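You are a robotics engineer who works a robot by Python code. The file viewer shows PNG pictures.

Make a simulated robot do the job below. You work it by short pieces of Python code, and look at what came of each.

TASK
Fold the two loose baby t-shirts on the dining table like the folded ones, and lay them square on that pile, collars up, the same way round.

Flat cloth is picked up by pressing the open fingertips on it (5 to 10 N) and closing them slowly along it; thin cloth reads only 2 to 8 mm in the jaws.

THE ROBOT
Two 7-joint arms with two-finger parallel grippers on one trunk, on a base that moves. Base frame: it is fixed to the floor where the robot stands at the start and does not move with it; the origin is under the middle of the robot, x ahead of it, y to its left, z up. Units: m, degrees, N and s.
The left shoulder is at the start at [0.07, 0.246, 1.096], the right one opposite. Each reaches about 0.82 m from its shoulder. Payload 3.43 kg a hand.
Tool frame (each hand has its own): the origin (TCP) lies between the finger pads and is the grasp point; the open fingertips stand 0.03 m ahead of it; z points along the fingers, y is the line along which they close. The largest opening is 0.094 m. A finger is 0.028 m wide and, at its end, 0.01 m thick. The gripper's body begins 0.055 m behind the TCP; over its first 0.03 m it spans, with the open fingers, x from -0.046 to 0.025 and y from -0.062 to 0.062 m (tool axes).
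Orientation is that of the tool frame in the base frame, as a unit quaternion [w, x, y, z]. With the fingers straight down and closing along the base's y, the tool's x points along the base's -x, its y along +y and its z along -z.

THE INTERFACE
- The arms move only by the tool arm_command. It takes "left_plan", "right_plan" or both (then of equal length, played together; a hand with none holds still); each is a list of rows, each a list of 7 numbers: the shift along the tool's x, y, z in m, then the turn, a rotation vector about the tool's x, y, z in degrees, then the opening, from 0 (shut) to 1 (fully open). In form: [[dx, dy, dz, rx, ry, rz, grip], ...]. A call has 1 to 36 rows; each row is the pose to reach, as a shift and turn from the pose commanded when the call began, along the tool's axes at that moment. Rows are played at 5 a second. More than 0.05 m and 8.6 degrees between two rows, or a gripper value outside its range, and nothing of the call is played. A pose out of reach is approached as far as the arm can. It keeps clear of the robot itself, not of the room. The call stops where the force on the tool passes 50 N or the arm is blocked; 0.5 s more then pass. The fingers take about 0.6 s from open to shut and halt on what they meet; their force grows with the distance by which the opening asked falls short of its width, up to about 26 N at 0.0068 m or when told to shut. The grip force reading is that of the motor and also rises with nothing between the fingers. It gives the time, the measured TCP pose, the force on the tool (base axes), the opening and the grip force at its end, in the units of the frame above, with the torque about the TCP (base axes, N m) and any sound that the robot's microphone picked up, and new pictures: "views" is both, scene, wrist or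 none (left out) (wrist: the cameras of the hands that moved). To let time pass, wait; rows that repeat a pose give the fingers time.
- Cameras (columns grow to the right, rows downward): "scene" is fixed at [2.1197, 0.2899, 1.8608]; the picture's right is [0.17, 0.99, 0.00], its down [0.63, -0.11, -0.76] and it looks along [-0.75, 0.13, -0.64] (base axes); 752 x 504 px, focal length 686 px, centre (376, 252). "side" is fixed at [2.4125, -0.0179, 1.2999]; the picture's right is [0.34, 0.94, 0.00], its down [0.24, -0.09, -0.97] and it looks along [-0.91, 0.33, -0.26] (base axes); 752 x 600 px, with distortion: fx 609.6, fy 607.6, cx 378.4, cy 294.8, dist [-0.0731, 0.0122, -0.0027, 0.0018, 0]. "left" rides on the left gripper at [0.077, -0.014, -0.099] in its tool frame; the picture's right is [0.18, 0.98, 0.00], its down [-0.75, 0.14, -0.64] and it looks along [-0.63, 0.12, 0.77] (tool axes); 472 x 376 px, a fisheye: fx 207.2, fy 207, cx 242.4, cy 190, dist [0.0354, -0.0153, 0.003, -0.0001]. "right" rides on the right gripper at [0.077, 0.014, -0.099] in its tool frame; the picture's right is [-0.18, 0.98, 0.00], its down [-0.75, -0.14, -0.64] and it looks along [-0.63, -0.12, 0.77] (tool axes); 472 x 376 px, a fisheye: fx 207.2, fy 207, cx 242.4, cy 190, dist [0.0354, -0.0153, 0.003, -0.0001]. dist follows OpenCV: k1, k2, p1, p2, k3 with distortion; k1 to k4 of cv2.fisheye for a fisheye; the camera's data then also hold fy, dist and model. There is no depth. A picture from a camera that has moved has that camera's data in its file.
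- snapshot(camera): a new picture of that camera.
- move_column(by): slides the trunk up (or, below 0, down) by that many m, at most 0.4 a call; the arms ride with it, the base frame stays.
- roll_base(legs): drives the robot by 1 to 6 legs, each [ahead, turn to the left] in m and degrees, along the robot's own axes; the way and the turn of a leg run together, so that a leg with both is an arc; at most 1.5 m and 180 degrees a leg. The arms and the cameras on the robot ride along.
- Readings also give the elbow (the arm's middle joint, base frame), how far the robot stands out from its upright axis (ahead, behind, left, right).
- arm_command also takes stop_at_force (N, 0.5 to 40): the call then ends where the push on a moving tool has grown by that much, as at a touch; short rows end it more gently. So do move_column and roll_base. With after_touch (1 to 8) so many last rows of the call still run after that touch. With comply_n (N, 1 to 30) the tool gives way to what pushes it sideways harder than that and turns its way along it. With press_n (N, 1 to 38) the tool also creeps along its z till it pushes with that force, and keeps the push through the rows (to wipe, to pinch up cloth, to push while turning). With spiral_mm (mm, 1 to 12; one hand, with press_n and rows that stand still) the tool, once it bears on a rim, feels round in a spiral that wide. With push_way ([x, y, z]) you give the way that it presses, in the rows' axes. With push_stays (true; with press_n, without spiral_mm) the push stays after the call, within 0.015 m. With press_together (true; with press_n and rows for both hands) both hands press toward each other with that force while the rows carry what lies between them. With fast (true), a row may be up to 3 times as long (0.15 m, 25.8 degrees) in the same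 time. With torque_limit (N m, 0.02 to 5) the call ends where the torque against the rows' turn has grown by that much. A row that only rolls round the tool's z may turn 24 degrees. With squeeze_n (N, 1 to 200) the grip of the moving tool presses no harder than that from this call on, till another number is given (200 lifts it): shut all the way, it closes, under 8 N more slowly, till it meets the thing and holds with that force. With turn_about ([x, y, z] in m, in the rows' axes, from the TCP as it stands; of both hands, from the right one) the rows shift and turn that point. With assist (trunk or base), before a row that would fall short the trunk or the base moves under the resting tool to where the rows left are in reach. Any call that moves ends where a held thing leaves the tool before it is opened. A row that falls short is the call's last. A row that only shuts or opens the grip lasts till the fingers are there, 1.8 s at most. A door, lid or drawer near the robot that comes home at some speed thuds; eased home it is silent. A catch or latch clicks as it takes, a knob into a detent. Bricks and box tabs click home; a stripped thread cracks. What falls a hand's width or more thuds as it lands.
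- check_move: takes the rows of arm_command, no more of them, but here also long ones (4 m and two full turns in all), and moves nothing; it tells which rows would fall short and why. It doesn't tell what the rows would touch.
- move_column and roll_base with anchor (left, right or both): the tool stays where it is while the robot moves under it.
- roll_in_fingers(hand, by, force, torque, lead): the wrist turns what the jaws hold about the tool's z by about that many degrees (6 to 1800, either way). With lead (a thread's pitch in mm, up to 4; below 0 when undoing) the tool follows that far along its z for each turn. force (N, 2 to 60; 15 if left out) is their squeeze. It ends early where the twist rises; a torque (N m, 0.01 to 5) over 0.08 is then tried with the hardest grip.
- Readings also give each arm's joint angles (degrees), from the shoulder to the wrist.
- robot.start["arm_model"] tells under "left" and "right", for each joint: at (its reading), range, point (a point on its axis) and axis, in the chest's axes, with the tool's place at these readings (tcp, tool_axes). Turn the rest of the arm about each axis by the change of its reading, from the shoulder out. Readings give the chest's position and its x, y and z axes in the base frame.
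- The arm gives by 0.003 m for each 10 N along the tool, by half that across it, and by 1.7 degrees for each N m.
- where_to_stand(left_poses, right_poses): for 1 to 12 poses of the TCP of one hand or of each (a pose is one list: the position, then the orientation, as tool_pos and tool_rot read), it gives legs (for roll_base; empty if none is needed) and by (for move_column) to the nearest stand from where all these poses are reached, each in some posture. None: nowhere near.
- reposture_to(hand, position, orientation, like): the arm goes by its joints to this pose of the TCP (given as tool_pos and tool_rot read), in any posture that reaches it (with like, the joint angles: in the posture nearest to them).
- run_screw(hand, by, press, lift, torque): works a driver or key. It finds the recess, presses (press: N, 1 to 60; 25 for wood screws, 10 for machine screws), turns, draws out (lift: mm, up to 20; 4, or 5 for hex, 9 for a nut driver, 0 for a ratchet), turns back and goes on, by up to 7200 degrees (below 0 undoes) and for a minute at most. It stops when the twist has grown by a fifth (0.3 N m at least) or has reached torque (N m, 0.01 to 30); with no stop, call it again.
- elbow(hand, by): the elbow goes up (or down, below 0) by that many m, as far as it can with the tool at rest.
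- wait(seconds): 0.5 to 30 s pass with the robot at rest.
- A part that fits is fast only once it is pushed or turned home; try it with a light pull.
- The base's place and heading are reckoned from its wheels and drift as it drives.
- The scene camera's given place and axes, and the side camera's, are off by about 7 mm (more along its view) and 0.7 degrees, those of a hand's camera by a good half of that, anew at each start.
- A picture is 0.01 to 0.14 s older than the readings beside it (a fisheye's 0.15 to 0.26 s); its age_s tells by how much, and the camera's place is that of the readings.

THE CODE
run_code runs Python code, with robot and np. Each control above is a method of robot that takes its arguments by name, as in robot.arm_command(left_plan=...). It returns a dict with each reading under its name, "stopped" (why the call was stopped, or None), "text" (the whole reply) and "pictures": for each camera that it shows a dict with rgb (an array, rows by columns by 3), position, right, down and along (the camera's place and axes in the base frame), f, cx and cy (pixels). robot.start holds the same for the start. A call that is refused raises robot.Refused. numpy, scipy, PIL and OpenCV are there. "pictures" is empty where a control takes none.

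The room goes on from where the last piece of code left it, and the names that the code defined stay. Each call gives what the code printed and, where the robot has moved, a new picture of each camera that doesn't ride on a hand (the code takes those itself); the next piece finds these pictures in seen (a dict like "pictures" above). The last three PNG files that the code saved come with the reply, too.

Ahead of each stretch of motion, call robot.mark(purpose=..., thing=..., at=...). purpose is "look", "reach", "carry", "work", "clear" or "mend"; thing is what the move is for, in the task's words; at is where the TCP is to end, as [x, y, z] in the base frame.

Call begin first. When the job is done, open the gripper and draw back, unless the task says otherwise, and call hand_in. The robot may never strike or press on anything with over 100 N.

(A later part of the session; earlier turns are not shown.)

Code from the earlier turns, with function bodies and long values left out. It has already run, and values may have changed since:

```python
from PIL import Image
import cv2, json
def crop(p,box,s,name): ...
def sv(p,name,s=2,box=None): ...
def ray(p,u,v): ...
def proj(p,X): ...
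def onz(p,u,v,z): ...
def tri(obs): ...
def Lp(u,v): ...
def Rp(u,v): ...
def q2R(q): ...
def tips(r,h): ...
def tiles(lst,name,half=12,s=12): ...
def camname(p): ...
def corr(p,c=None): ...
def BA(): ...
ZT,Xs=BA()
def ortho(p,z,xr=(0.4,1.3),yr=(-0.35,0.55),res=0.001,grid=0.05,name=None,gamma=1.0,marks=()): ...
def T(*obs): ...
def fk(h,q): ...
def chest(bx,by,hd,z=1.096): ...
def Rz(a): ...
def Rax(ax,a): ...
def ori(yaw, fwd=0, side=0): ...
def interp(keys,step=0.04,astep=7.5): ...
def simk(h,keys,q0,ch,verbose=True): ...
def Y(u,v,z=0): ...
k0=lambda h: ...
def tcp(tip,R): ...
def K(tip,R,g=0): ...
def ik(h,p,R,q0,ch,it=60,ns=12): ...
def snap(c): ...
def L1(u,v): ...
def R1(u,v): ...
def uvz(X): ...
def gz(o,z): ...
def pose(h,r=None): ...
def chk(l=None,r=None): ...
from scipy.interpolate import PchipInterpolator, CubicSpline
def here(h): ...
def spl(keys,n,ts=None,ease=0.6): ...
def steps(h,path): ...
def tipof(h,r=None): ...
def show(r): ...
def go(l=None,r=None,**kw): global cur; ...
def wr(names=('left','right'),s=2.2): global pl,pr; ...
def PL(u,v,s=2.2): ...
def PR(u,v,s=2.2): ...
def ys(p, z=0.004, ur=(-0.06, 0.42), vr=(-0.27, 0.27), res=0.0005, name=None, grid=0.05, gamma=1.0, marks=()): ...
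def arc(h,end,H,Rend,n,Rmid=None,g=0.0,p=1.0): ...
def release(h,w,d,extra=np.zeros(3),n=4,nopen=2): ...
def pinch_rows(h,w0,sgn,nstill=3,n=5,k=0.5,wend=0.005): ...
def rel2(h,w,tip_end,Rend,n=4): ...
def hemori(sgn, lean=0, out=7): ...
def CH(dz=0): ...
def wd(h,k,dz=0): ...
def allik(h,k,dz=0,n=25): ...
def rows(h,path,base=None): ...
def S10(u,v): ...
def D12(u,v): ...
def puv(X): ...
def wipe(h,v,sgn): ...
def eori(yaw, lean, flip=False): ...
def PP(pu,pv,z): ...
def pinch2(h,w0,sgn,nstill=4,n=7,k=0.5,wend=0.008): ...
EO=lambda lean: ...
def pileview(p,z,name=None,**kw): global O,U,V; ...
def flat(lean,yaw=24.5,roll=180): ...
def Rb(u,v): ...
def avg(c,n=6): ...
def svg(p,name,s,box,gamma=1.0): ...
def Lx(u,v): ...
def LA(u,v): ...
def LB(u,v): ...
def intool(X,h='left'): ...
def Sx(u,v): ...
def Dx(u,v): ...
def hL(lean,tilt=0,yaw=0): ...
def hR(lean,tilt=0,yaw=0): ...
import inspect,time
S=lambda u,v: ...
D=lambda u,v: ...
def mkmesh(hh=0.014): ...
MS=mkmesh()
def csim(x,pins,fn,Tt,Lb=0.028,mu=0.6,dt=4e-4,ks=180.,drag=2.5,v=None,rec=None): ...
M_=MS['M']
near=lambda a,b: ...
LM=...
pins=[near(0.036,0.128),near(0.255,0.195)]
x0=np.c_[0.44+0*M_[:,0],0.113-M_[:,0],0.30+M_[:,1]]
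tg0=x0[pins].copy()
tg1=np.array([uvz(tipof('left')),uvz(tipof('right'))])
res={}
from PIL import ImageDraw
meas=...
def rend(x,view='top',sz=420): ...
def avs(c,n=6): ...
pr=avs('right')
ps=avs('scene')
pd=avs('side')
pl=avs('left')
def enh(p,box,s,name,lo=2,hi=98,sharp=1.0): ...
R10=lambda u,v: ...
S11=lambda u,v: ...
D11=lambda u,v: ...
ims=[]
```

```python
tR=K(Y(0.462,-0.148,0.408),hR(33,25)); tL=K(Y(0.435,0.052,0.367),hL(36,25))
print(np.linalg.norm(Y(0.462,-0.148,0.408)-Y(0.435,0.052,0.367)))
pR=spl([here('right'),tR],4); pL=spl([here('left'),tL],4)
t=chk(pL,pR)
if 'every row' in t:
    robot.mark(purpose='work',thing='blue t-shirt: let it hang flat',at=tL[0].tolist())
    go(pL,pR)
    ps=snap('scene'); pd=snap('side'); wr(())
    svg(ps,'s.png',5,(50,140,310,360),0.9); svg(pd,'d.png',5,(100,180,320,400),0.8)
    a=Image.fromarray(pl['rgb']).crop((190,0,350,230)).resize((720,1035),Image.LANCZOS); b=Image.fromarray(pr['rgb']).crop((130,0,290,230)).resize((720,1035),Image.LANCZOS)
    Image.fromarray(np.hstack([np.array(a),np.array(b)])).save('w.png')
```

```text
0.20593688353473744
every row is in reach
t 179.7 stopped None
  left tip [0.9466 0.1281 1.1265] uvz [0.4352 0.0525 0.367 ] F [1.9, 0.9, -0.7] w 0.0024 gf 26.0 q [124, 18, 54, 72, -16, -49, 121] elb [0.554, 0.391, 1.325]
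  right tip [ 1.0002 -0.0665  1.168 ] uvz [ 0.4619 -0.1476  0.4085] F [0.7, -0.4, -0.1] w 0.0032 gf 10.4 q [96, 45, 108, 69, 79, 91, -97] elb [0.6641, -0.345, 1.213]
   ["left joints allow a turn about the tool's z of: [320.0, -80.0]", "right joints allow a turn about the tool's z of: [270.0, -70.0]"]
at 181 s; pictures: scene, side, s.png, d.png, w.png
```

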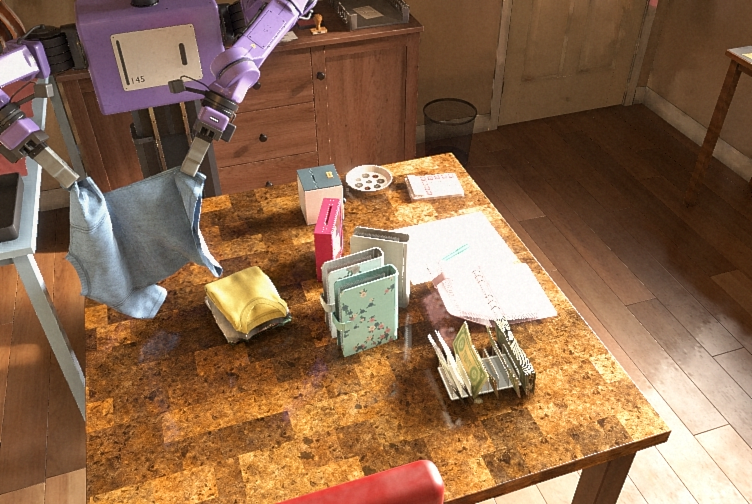

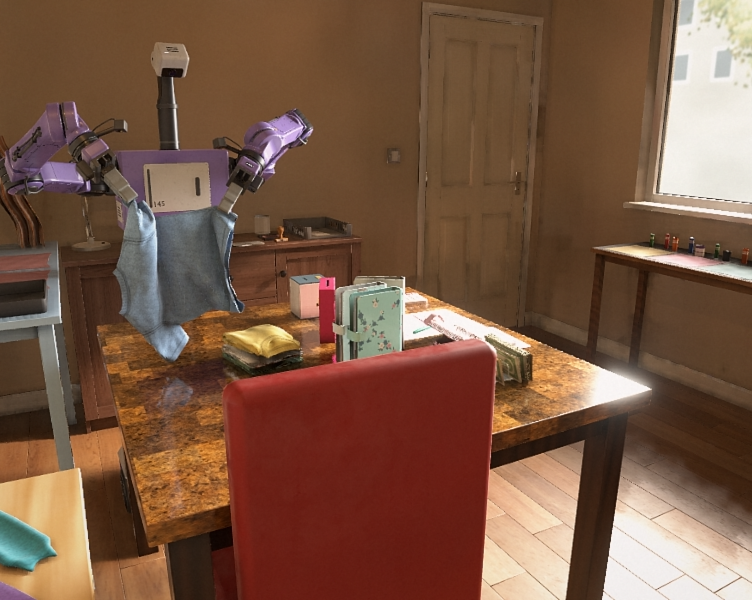

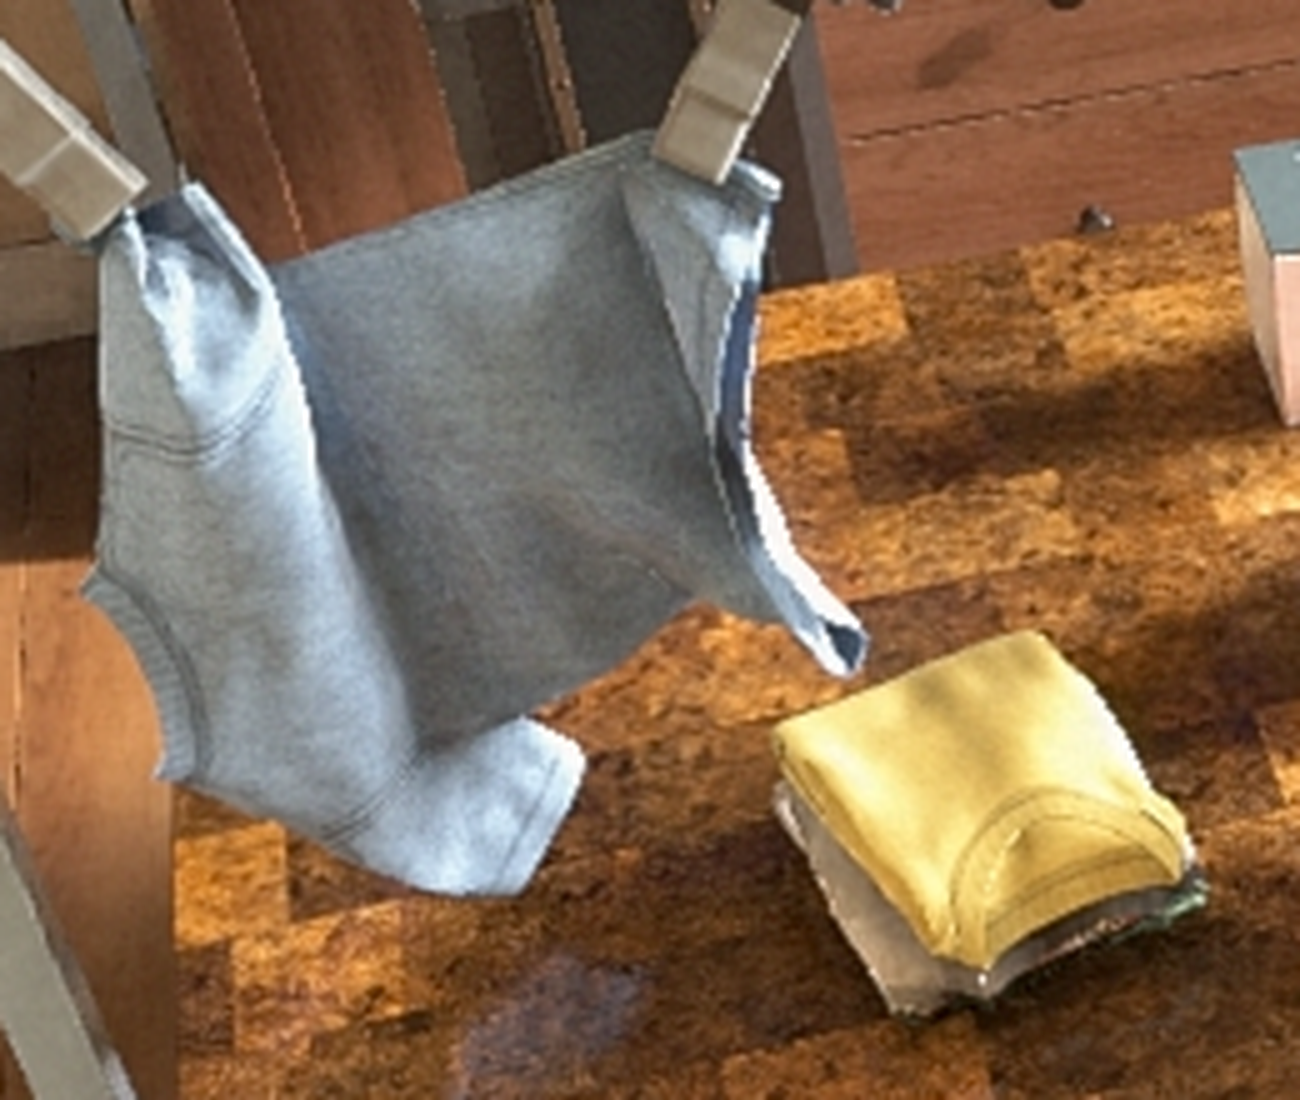

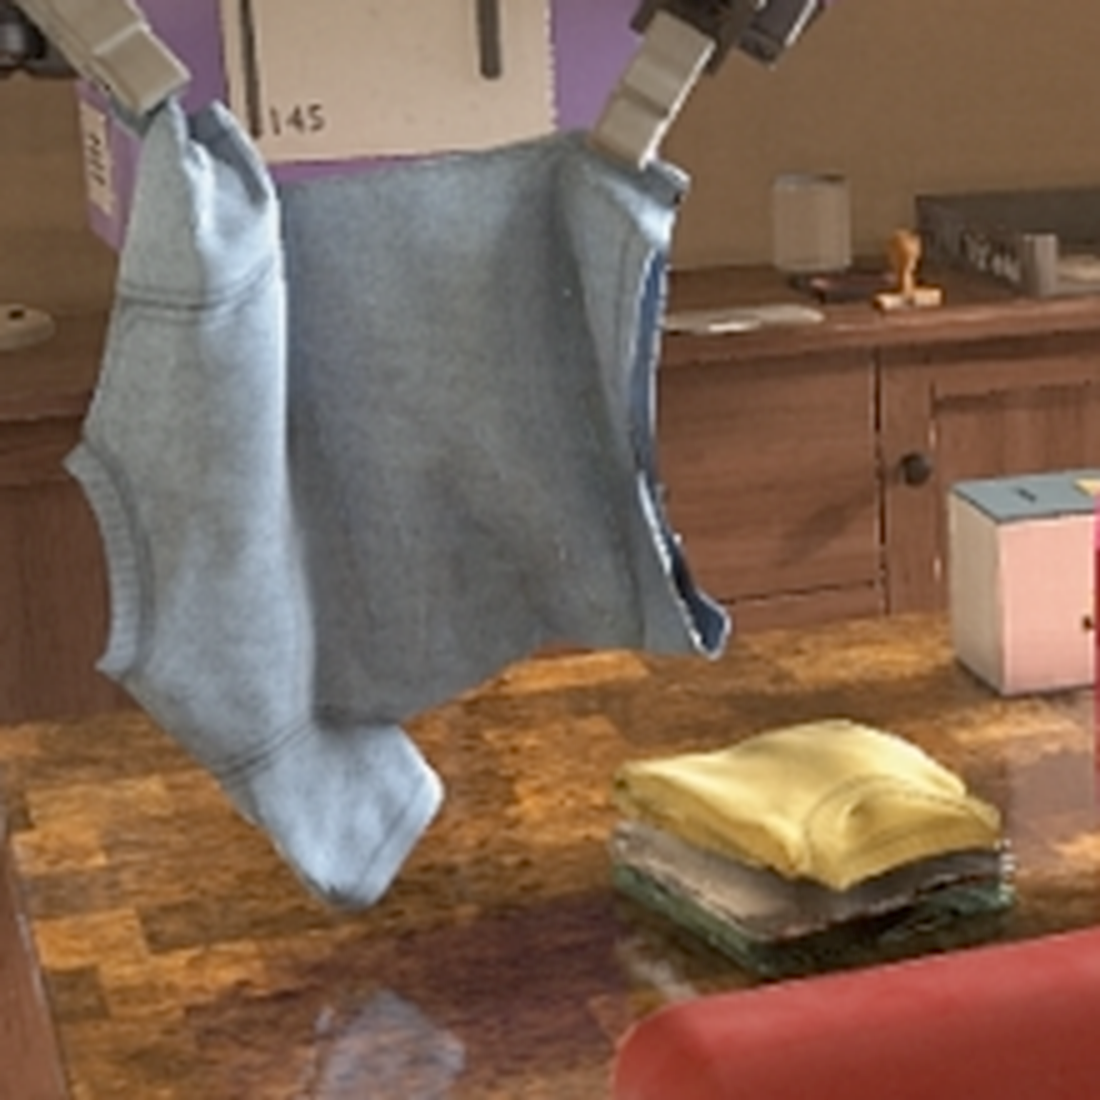

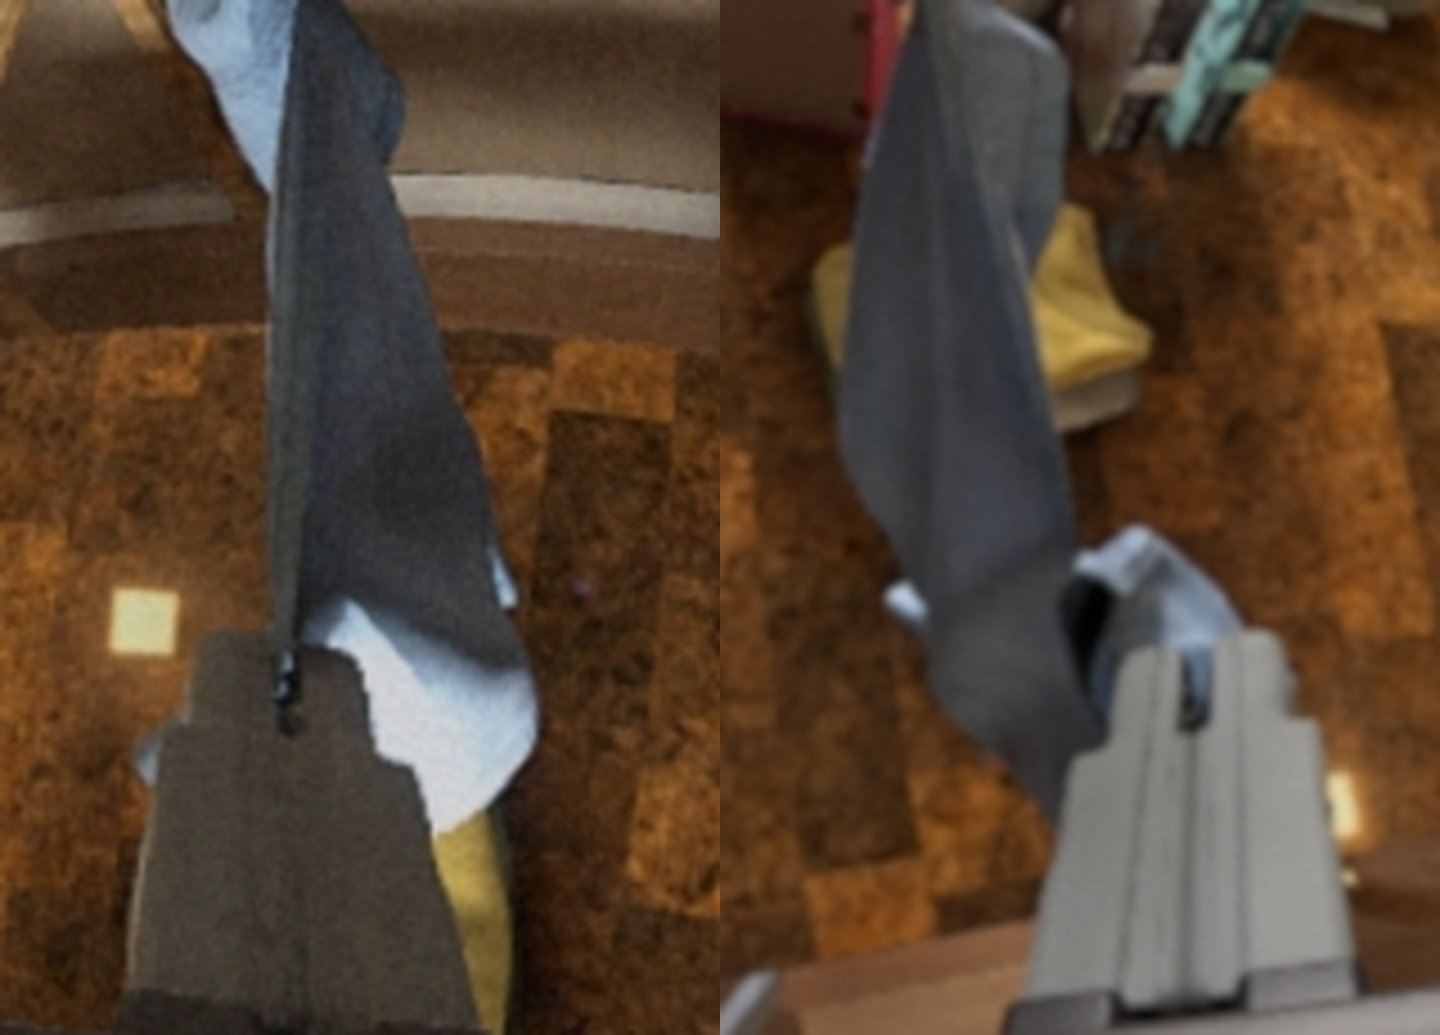

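```python
pts={'collarA':((83,592),(65,463)),'collarB':((157,777),(97,667)),'cuffBtop':((520,893),(372,905)),'cuffBbot':((585,757),(443,792)),'hemB':((850,672),(716,655)),'shA':((105,425),(118,292)),'pit':((272,285),(276,190)),'cuffAbot':((195,185),(218,102)),'hemA':((779,187),(688,180)),'kinkB':((700,603),(545,643)),'shB':((330,845),(222,778)),'pitB':((420,755),(318,720)),'sleeveBend':((525,718),(402,728))}
meas={}
for n,(a,b) in pts.items():
    r=T(S(*a),D(*b)); meas[n]=uvz(r[0]); print(n,meas[n],r[1])
dd=lambda a,b:round(float(np.linalg.norm(meas[a]-meas[b])),3)
print(dd('collarA','collarB'),dd('hemA','hemB'),dd('pit','pitB'),dd('shA','shB'),dd('shB','cuffBtop'),dd('cuffBtop','cuffBbot'),dd('hemA','pit'),dd('collarA','hemA'),dd('collarB','hemB'),dd('collarB','cuffBtop'))
```

```text
collarA [ 0.4735 -0.2022  0.2555] [0.001, 0.001]
collarB [ 0.4839 -0.199   0.1656] [0.0009, 0.0009]
cuffBtop [ 0.4389 -0.0843  0.0196] [0.0014, 0.0014]
cuffBbot [ 0.4077 -0.0429  0.0617] [0.0004, 0.0004]
hemB [0.4753 0.0778 0.1341] [0.0018, 0.0018]
shA [ 0.4715 -0.1737  0.3282] [0.0005, 0.0005]
pit [ 0.4577 -0.1029  0.3666] [0.0002, 0.0002]
cuffAbot [ 0.4393 -0.1213  0.4043] [0.0007, 0.0007]
hemA [0.4387 0.0877 0.3575] [0.0003, 0.0003]
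kinkB [0.3934 0.0179 0.1253] [0.0028, 0.0028]
shB [ 0.4743 -0.1487  0.1033] [0.0029, 0.0029]
pitB [ 0.4505 -0.1041  0.1192] [0.0002, 0.0002]
sleeveBend [ 0.419  -0.0618  0.1006] [0.0006, 0.0006]
0.091 0.227 0.248 0.226 0.111 0.067 0.192 0.309 0.279 0.191
at 181 s; pictures: none, as the robot has not moved
```

```python
src=inspect.getsource(mkmesh).replace("half=[(0,0.128),(0.205,0.128),(0.187,0.168),(0.255,0.208),(0.305,0.125),(0.348,0.045),(0.332,0.025),(0.328,0)]","half=HALF")
HALF=[(0,0.123),(0.197,0.123),(0.18,0.162),(0.245,0.198),(0.294,0.115),(0.335,0.045),(0.32,0.025),(0.316,0)]
exec(src); MS=mkmesh(); M_=MS['M']
LM={'collarA':near(.335,.045),'collarB':near(.335,-.045),'cuffBtop':near(.245,-.198),'cuffBbot':near(.18,-.162),'hemB':near(0,-.123),'shA':near(.294,.115),'shB':near(.294,-.115),'cuffAbot':near(.18,.162),'hemA':near(0,.123),'pit':near(.197,.123),'pitB':near(.197,-.123)}
pn=[near(0.04,0.123),near(0.225,0.175)]; print(M_[pn],np.linalg.norm(M_[pn[0]]-M_[pn[1]]))
tg1=np.array([uvz(tipof('left')),uvz(tipof('right'))])
xi=np.c_[0.44+0*M_[:,0],0.09-M_[:,0],0.245+M_[:,1]]; xi[:,0]+=0.03*np.sin(np.clip((M_[:,0]-0.17)/0.1,0,1)*np.pi/2); a0=xi[pn].copy()
xh,v,_=csim(xi,pn,lambda t:a0+(tg1-a0)*min(1,t/1.),3,Lb=0.016,drag=5,ks=120)
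print({k:(xh[LM[k]]-meas[k]).round(3).tolist() for k in LM})
def lay(KL,KR,Tt=4.0,mu=0.6,Lb=0.016,x=None):
    KL=np.vstack([tg1[0],KL]); KR=np.vstack([tg1[1],KR]); d=np.maximum(np.linalg.norm(np.diff(KL,axis=0),axis=1),np.linalg.norm(np.diff(KR,axis=0),axis=1)); ts=np.r_[0,np.cumsum(d)]/d.sum()
    fl,fr=PchipInterpolator(ts,KL),PchipInterpolator(ts,KR)
    def fn(t):
        s=min(1,t/Tt); s=s-0.4*np.sin(2*np.pi*s)/(2*np.pi); return np.array([fl(s),fr(s)])
    return csim(xh if x is None else x,pn,fn,Tt+0.5,Lb=Lb,mu=mu,ks=120,rec=Tt/4)
cands={
'a':([(.43,.048,.343),(.35,.075,.315),(.318,.10,.245),(.228,.13,.168),(.138,.15,.092),(.065,.159,.032)],[(.455,-.143,.387),(.36,-.113,.36),(.305,-.088,.295),(.21,-.06,.22),(.125,-.04,.145),(.058,-.03,.09)]),
'b':([(.43,.048,.343),(.35,.095,.315),(.318,.125,.245),(.228,.135,.168),(.138,.138,.092),(.065,.138,.032)],[(.455,-.143,.387),(.36,-.093,.36),(.305,-.063,.295),(.21,-.053,.22),(.125,-.05,.145),(.058,-.05,.09)]),
'c':([(.43,.048,.343),(.35,.085,.315),(.318,.105,.245),(.228,.118,.168),(.138,.12,.092),(.065,.12,.032)],[(.455,-.143,.387),(.36,-.103,.36),(.305,-.083,.295),(.21,-.07,.22),(.125,-.068,.145),(.058,-.068,.09)]),
'd':([(.43,.048,.343),(.35,.105,.315),(.318,.14,.245),(.228,.155,.168),(.138,.159,.092),(.065,.159,.032)],[(.455,-.143,.387),(.36,-.083,.36),(.305,-.048,.295),(.21,-.033,.22),(.125,-.03,.145),(.058,-.03,.09)])}
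ims=[]
for n,(KL_,KR_) in cands.items():
    x,v,rec=lay(np.array(KL_),np.array(KR_)); print(n,{k:x[LM[k]].round(3).tolist() for k in ('collarA','collarB','cuffBtop','hemB','pitB')})
    ims.append(np.vstack([rend(x,'top'),rend(rec[1],'side'),rend(rec[2],'top')]))
Image.fromarray(np.hstack(ims)).save('m.png')
```

```text
[[0.04221429 0.123     ]
 [0.224      0.167968  ]] 0.18726496453519367
{'collarA': [-0.056, 0.008, -0.003], 'collarB': [-0.031, -0.007, 0.005], 'cuffBtop': [0.031, -0.039, 0.014], 'cuffBbot': [0.017, -0.039, 0.014], 'hemB': [-0.05, 0.015, -0.017], 'shA': [-0.042, -0.007, 0.004], 'shB': [0.02, -0.022, 0.009], 'cuffAbot': [-0.011, -0.006, -0.018], 'hemA': [0.002, 0.006, 0.004], 'pit': [-0.001, -0.006, -0.004], 'pitB': [-0.011, 0.009, -0.006]}
a {'collarA': [0.122, -0.14, 0.002], 'collarB': [0.212, -0.147, 0.002], 'cuffBtop': [0.371, -0.067, 0.002], 'hemB': [0.31, 0.183, 0.002], 'pitB': [0.299, -0.014, 0.002]}
b {'collarA': [0.14, -0.156, 0.002], 'collarB': [0.231, -0.157, 0.002], 'cuffBtop': [0.384, -0.067, 0.002], 'hemB': [0.308, 0.179, 0.002], 'pitB': [0.309, -0.019, 0.002]}
c {'collarA': [0.141, -0.174, 0.002], 'collarB': [0.231, -0.174, 0.002], 'cuffBtop': [0.384, -0.084, 0.002], 'hemB': [0.307, 0.161, 0.002], 'pitB': [0.309, -0.036, 0.002]}
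d {'collarA': [0.138, -0.136, 0.002], 'collarB': [0.229, -0.137, 0.002], 'cuffBtop': [0.383, -0.048, 0.002], 'hemB': [0.308, 0.198, 0.002], 'pitB': [0.308, 0.001, 0.002]}
at 181 s; pictures: m.png
```

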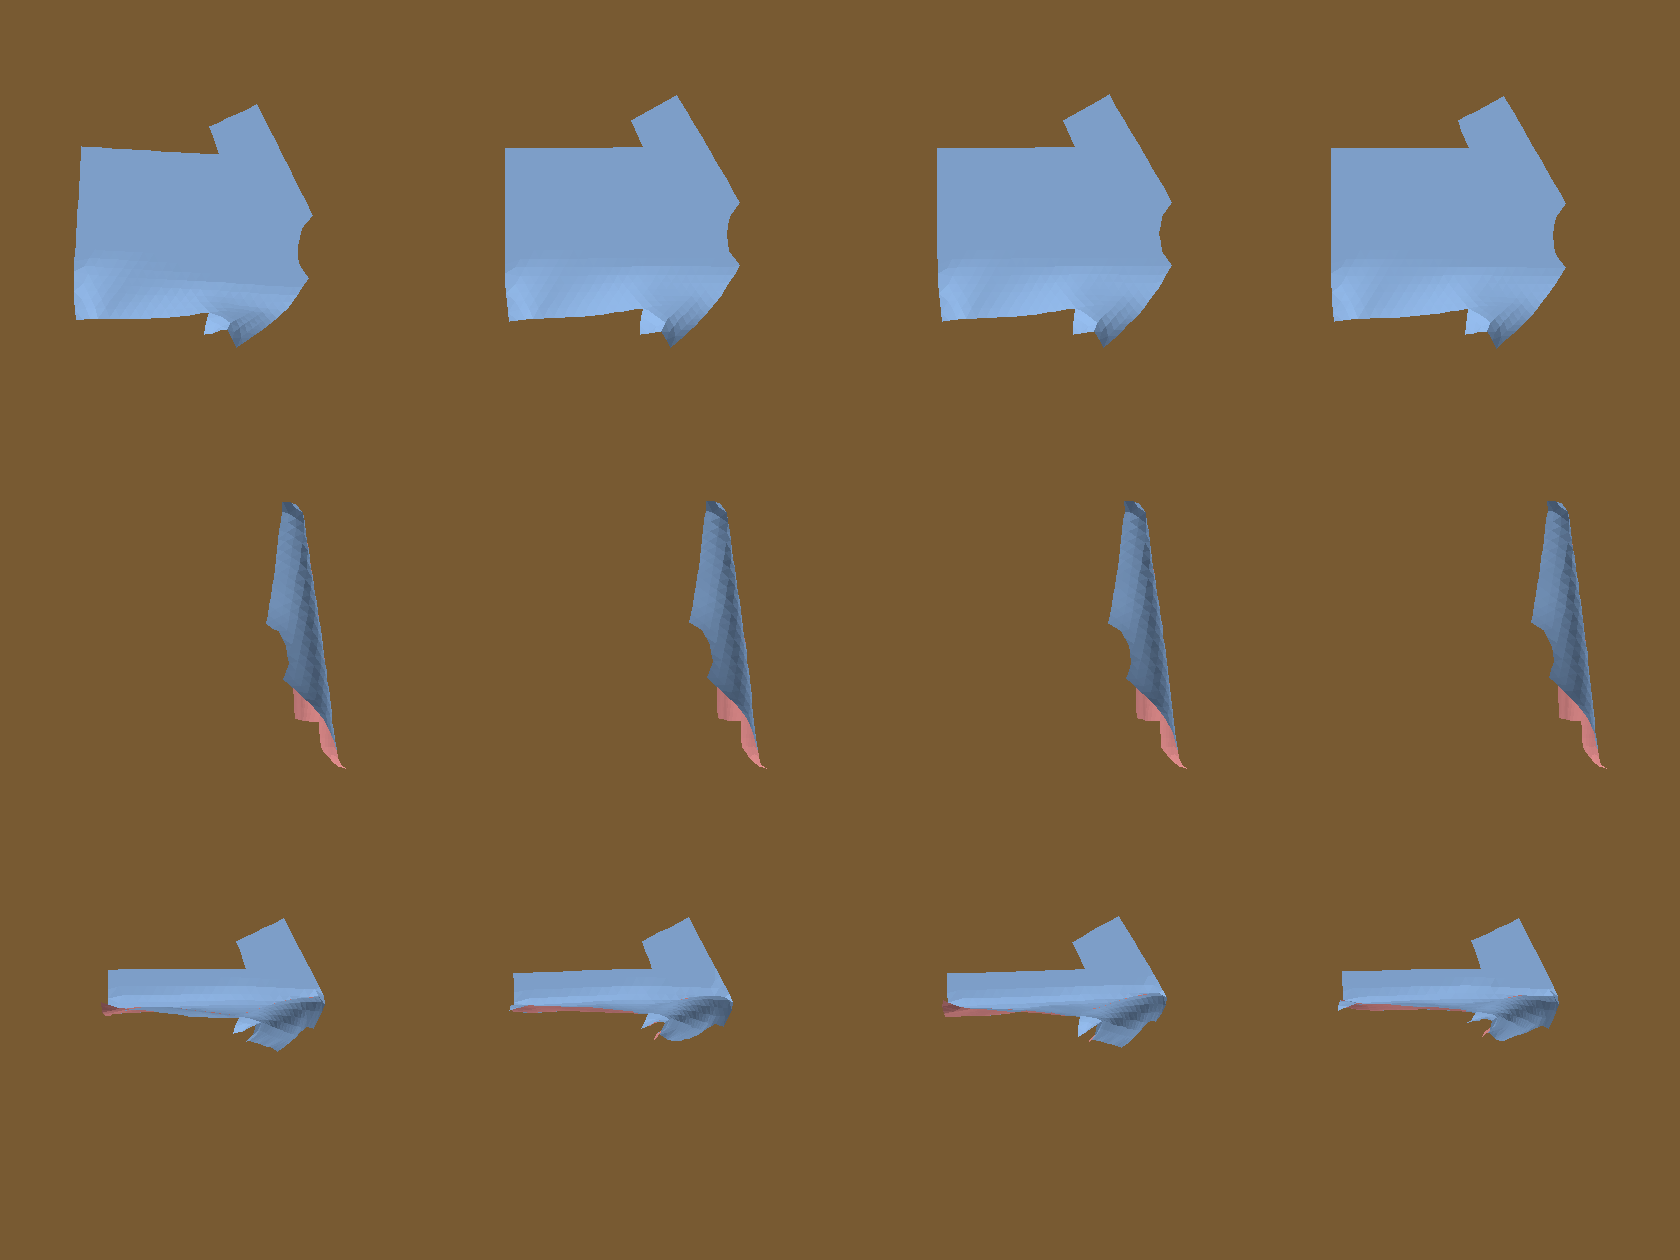

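```python
kL=[K(Y(*t),hL(36,a)) for t,a in (((.43,.046,.346),24),((.35,.093,.317),18),((.325,.122,.245),14),((.228,.135,.168),10),((.138,.138,.092),8),((.062,.138,.032),5))]
kR=[K(Y(*t),hR(l,a)) for t,l,a in (((.455,-.143,.389),32,24),((.36,-.096,.362),30,18),((.308,-.066,.295),28,12),((.21,-.054,.22),25,2),((.125,-.051,.147),22,-8),((.055,-.051,.092),18,-16))]
ts=[0,0.6,2.6,4.4]
pL=spl([here('left')]+kL[:3],12,ts=ts,ease=0.4); pR=spl([here('right')]+kR[:3],12,ts=ts,ease=0.4)
print(steps('left',pL),steps('right',pR),[round(float(np.linalg.norm(a[0]+.03*a[1][:,2]-b[0]-.03*b[1][:,2])),3) for a,b in zip(pL,pR)])
t=chk(pL+kL[3:],pR+kR[3:])
def look():
    global ps,pd
    ps=snap('scene'); pd=snap('side'); wr(())
    svg(ps,'s.png',5,(50,140,310,360),0.9); svg(pd,'d.png',5,(80,200,320,400),0.8)
    Image.fromarray(np.hstack([pl['rgb'],pr['rgb']])).resize((1888,752),Image.LANCZOS).save('w.png')
if 'every row' in t:
    robot.mark(purpose='carry',thing='blue t-shirt: lay it out flat, back up',at=kL[-1][0].tolist())
    go(pL,pR); look()
```

```text
(np.float64(0.029), np.float64(1.5)) (np.float64(0.032), np.float64(1.6)) [0.201, 0.197, 0.194, 0.193, 0.193, 0.194, 0.194, 0.194, 0.194, 0.195, 0.195, 0.195]
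every row is in reach
t 185.2 stopped None
  left tip [0.8283 0.1822 1.004 ] uvz [0.3254 0.1222 0.2445] F [0.9, 1.0, -0.5] w 0.0024 gf 25.5 q [126, 36, 43, 101, -23, -38, 119] elb [0.507, 0.468, 1.311]
  right tip [ 0.8358 -0.0054  1.0546] uvz [ 0.3074 -0.0648  0.2951] F [0.9, 0.1, 0.4] w 0.0032 gf 9.6 q [84, 56, 106, 109, 73, 86, -63] elb [0.634, -0.392, 1.172]
   ["left joints allow a turn about the tool's z of: [330.0, -110.0]", "right joints allow a turn about the tool's z of: [250.0, -110.0]"]
at 186 s; pictures: scene, side, s.png, d.png, w.png
```

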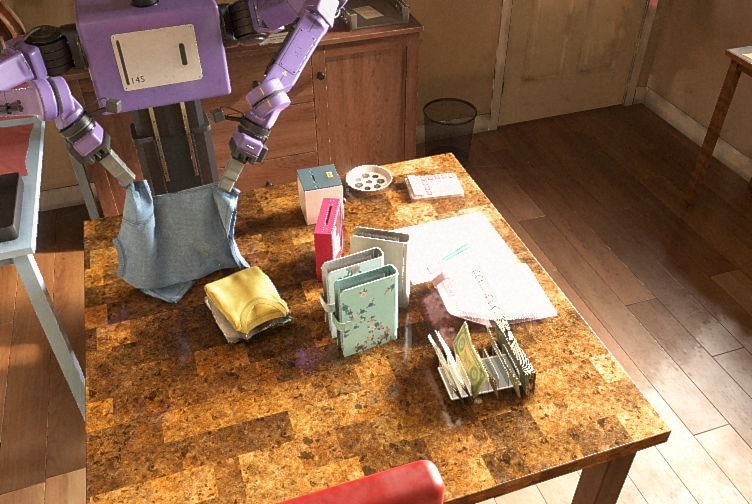

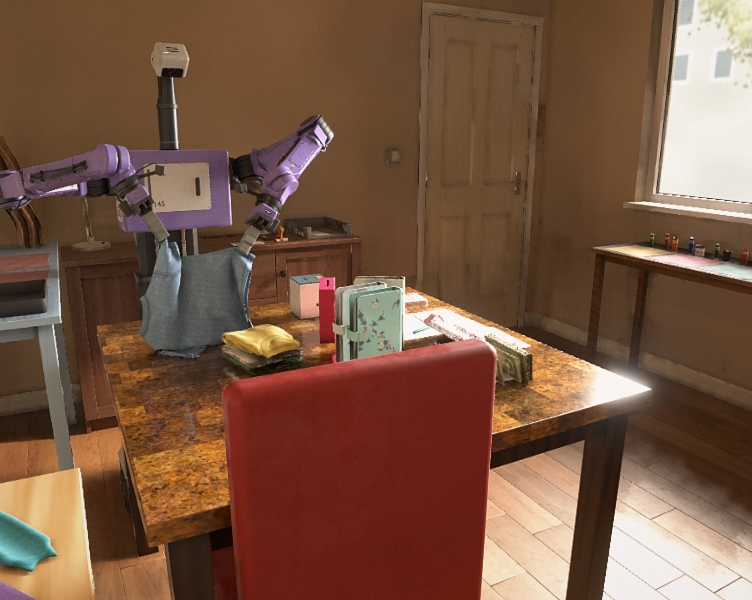

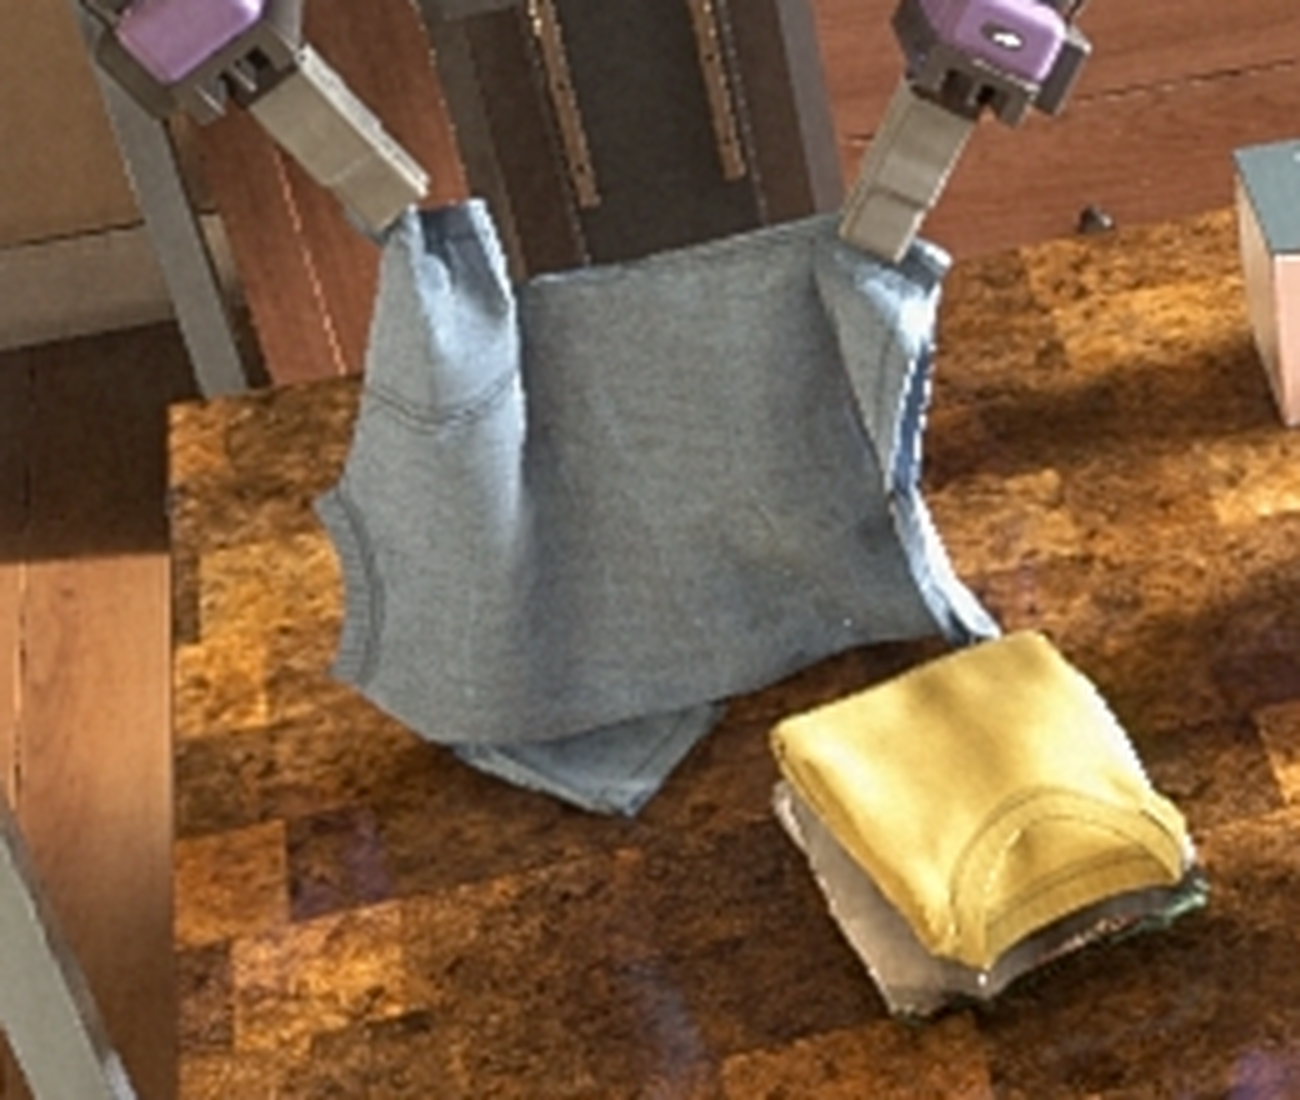

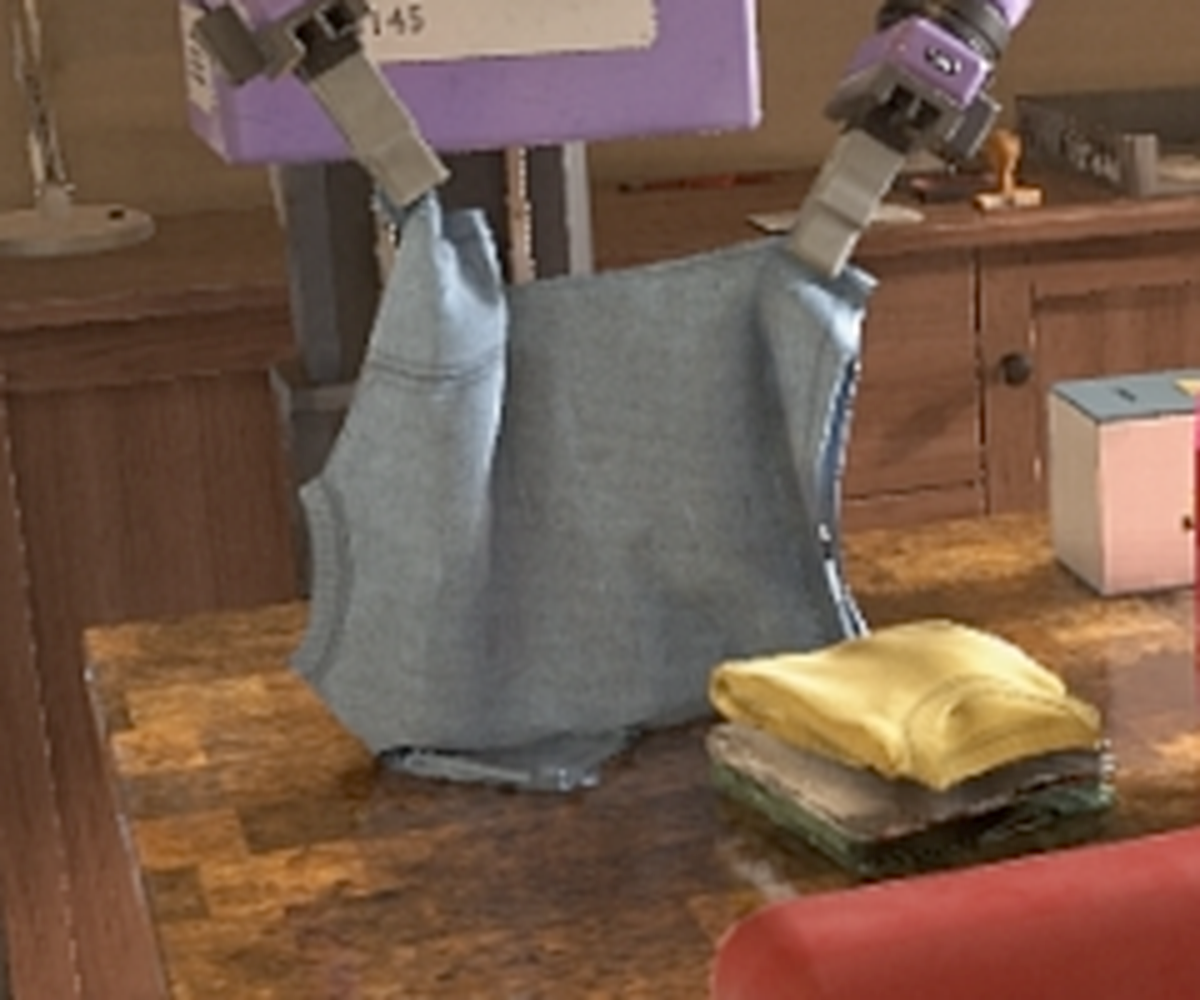

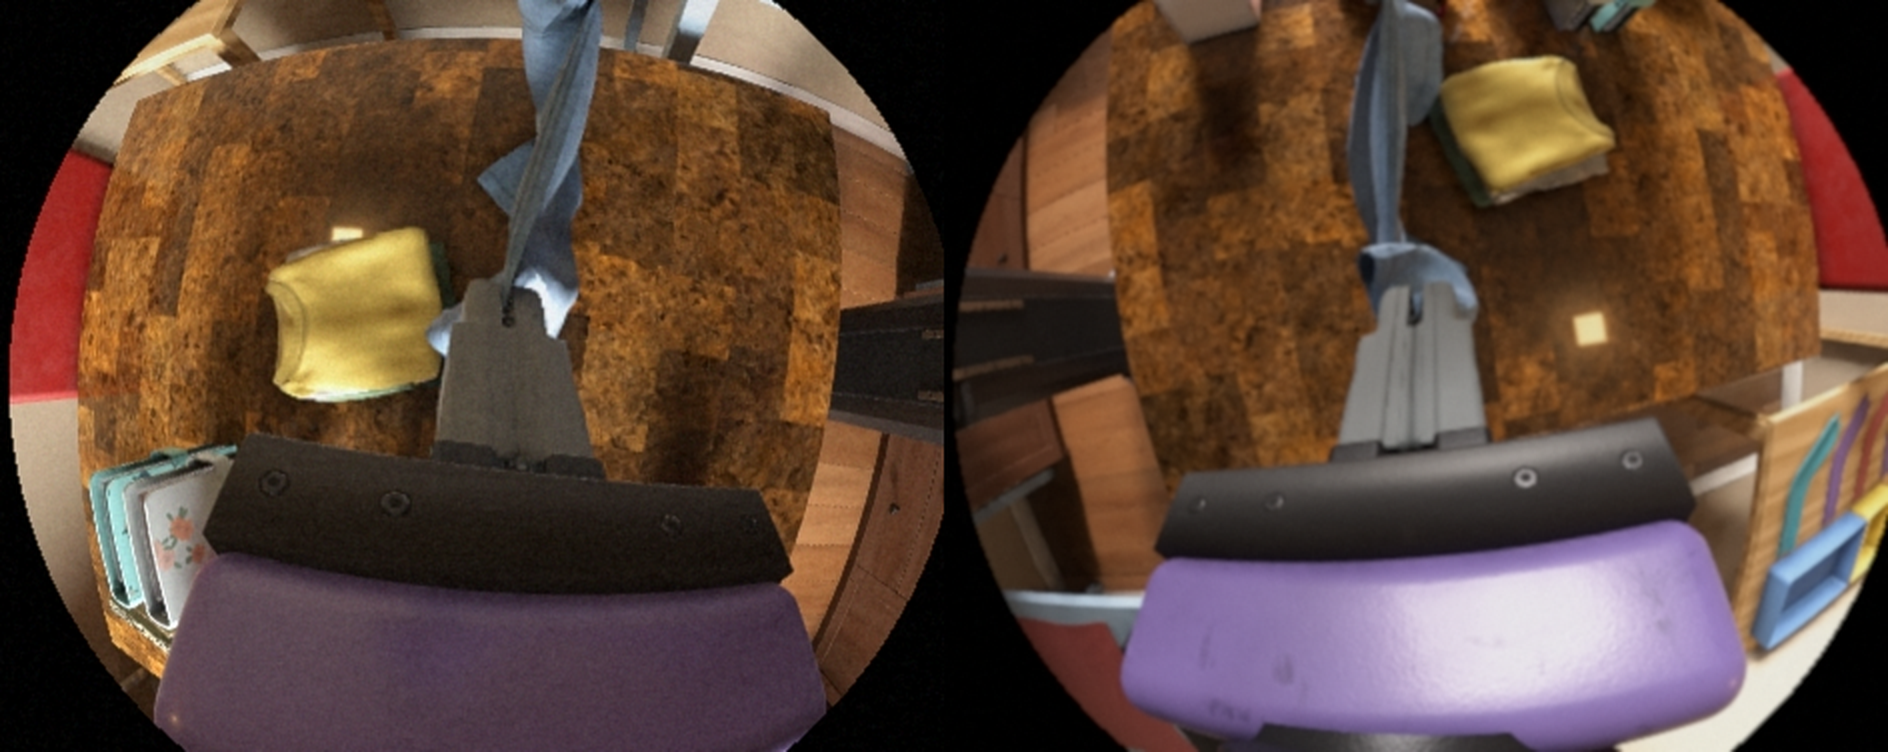

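```python
D=lambda u,v:(pd,80+u/5,200+v/5); WL=lambda u,v:(pl,u/2,v/2); WR=lambda u,v:(pr,(u-944)/2,v/2)
for n,o in {'cuffBtop':(S(633,815),D(575,790),WL(478,180)),'collarA':(S(315,500),D(301,487)),'collarB':(S(332,676),D(290,665)),'sleeveRoot':(S(455,745),D(382,755)),'cuffBvis':(S(727,708),D(640,733)),'pit':(S(520,283),D(508,287))}.items():
    r=T(*o); print(n,uvz(r[0]),r[1])
print(uvz(gz(S(985,640),ZT+0.02)),uvz(gz(WL(583,195),ZT+0.01)),uvz(gz(WL(578,290),ZT+0.02)))
enh(pl,(220,20,320,190),6,'l.png',lo=1,hi=99,sharp=0.5); enh(pd,(130,310,240,370),10,'d.png',sharp=0.5); enh(ps,(105,245,260,315),8,'s.png',sharp=0.5);
```

```text
cuffBtop [ 0.3907 -0.0329  0.0058] [0.0021, 0.0056, 0.0071]
collarA [ 0.2984 -0.1345  0.1506] [0.0002, 0.0002]
collarB [ 0.3148 -0.1494  0.0633] [0.0009, 0.0009]
sleeveRoot [ 0.3147 -0.108   0.0081] [0.0025, 0.0025]
cuffBvis [0.3282 0.0193 0.0053] [0.0004, 0.0004]
pit [ 0.2966 -0.0251  0.2427] [0.0002, 0.0002]
[0.3368 0.1446 0.02  ] [ 0.2842 -0.0347  0.01  ] [0.2789 0.063  0.02  ]
at 186 s; pictures: l.png, d.png, s.png
```

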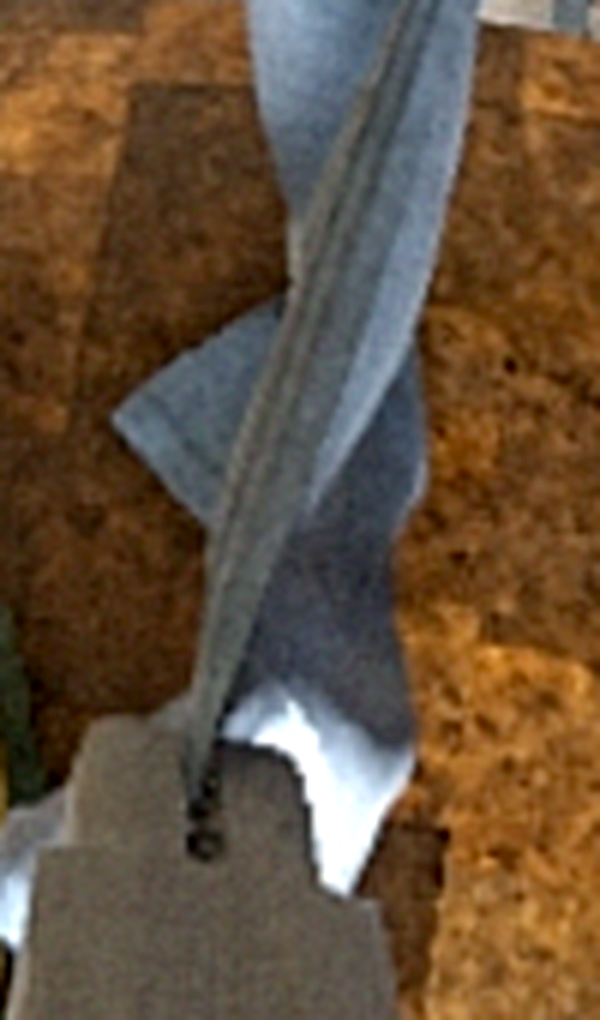

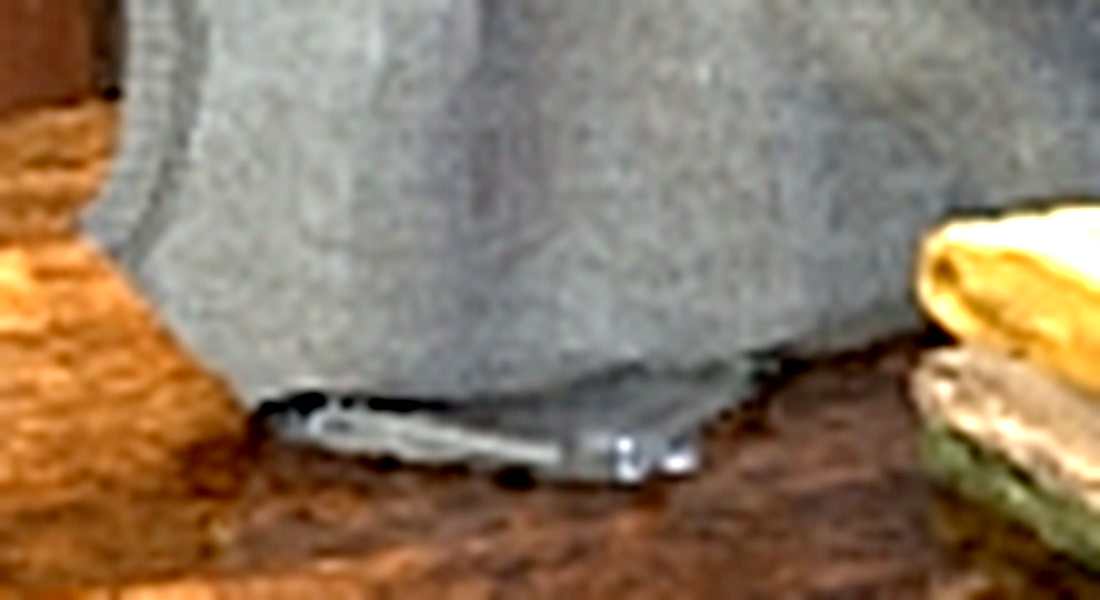

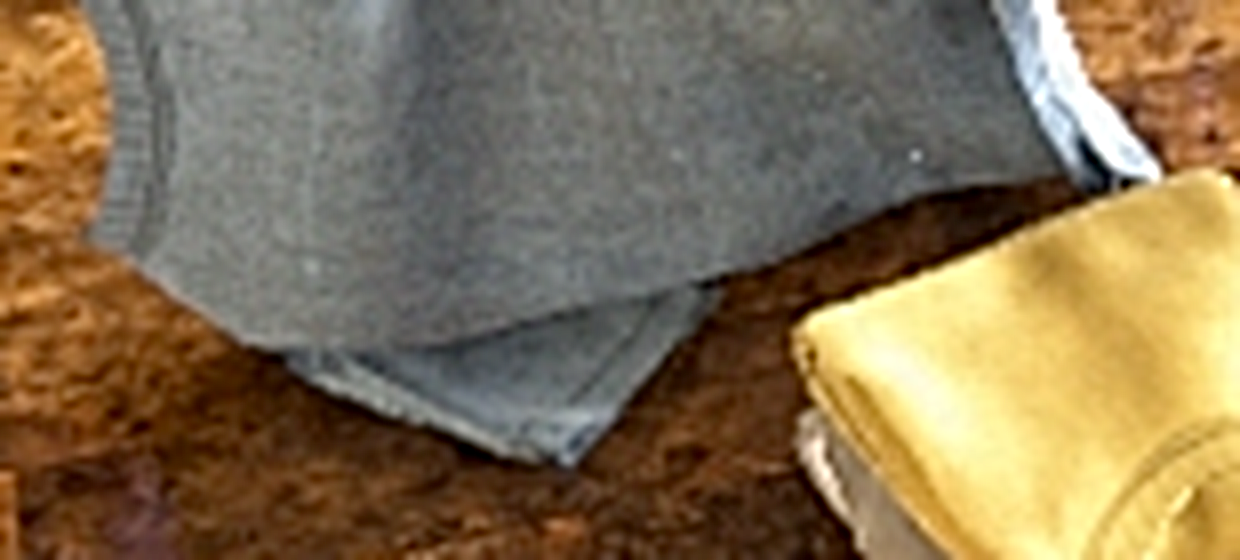

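```python
kL2=[K(Y(*t),hL(36,a)) for t,a in (((.225,.14,.195),10),((.135,.152,.128),8),((.08,.156,.072),6),((.062,.156,.036),4))]
kR2=[K(Y(*t),hR(l,a)) for t,l,a in (((.205,-.048,.247),25,2),((.118,-.036,.182),22,-8),((.068,-.032,.127),20,-14),((.056,-.032,.095),18,-17))]
ts=[0,1.1,2.2,3.0,3.45]
pL=spl([here('left')]+kL2,16,ts=ts,ease=0.4); pR=spl([here('right')]+kR2,16,ts=ts,ease=0.4)
print(steps('left',pL),steps('right',pR),[round(float(np.linalg.norm(a[0]+.03*a[1][:,2]-b[0]-.03*b[1][:,2])),3) for a,b in zip(pL,pR)])
t=chk(pL,pR)
if 'every row' in t:
    go(pL,pR); look()
    ys(ps,name='s.png',ur=(-0.05,0.45),vr=(-0.25,0.3))
```

```text
(np.float64(0.031), np.float64(0.9)) (np.float64(0.029), np.float64(2.8)) [0.195, 0.195, 0.195, 0.196, 0.196, 0.196, 0.196, 0.196, 0.196, 0.196, 0.196, 0.196, 0.196, 0.197, 0.197, 0.197]
every row is in reach
t 189.9 stopped None
  left tip [0.5631 0.1796 0.7954] uvz [0.0623 0.1556 0.0359] F [0.5, 0.5, 0.2] w 0.0024 gf 25.7 q [117, 31, 12, 136, -53, 16, 109] elb [0.534, 0.464, 1.269]
  right tip [ 0.5822 -0.008   0.8552] uvz [ 0.0557 -0.0329  0.0957] F [0.2, 0.4, 0.4] w 0.0032 gf 9.7 q [66, 56, 88, 134, 62, 82, -34] elb [0.617, -0.396, 1.106]
   ["left joints allow a turn about the tool's z of: [310.0, -210.0]", "right joints allow a turn about the tool's z of: [250.0, -140.0]"]
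at 190 s; pictures: scene, side, d.png, w.png, s.png
```

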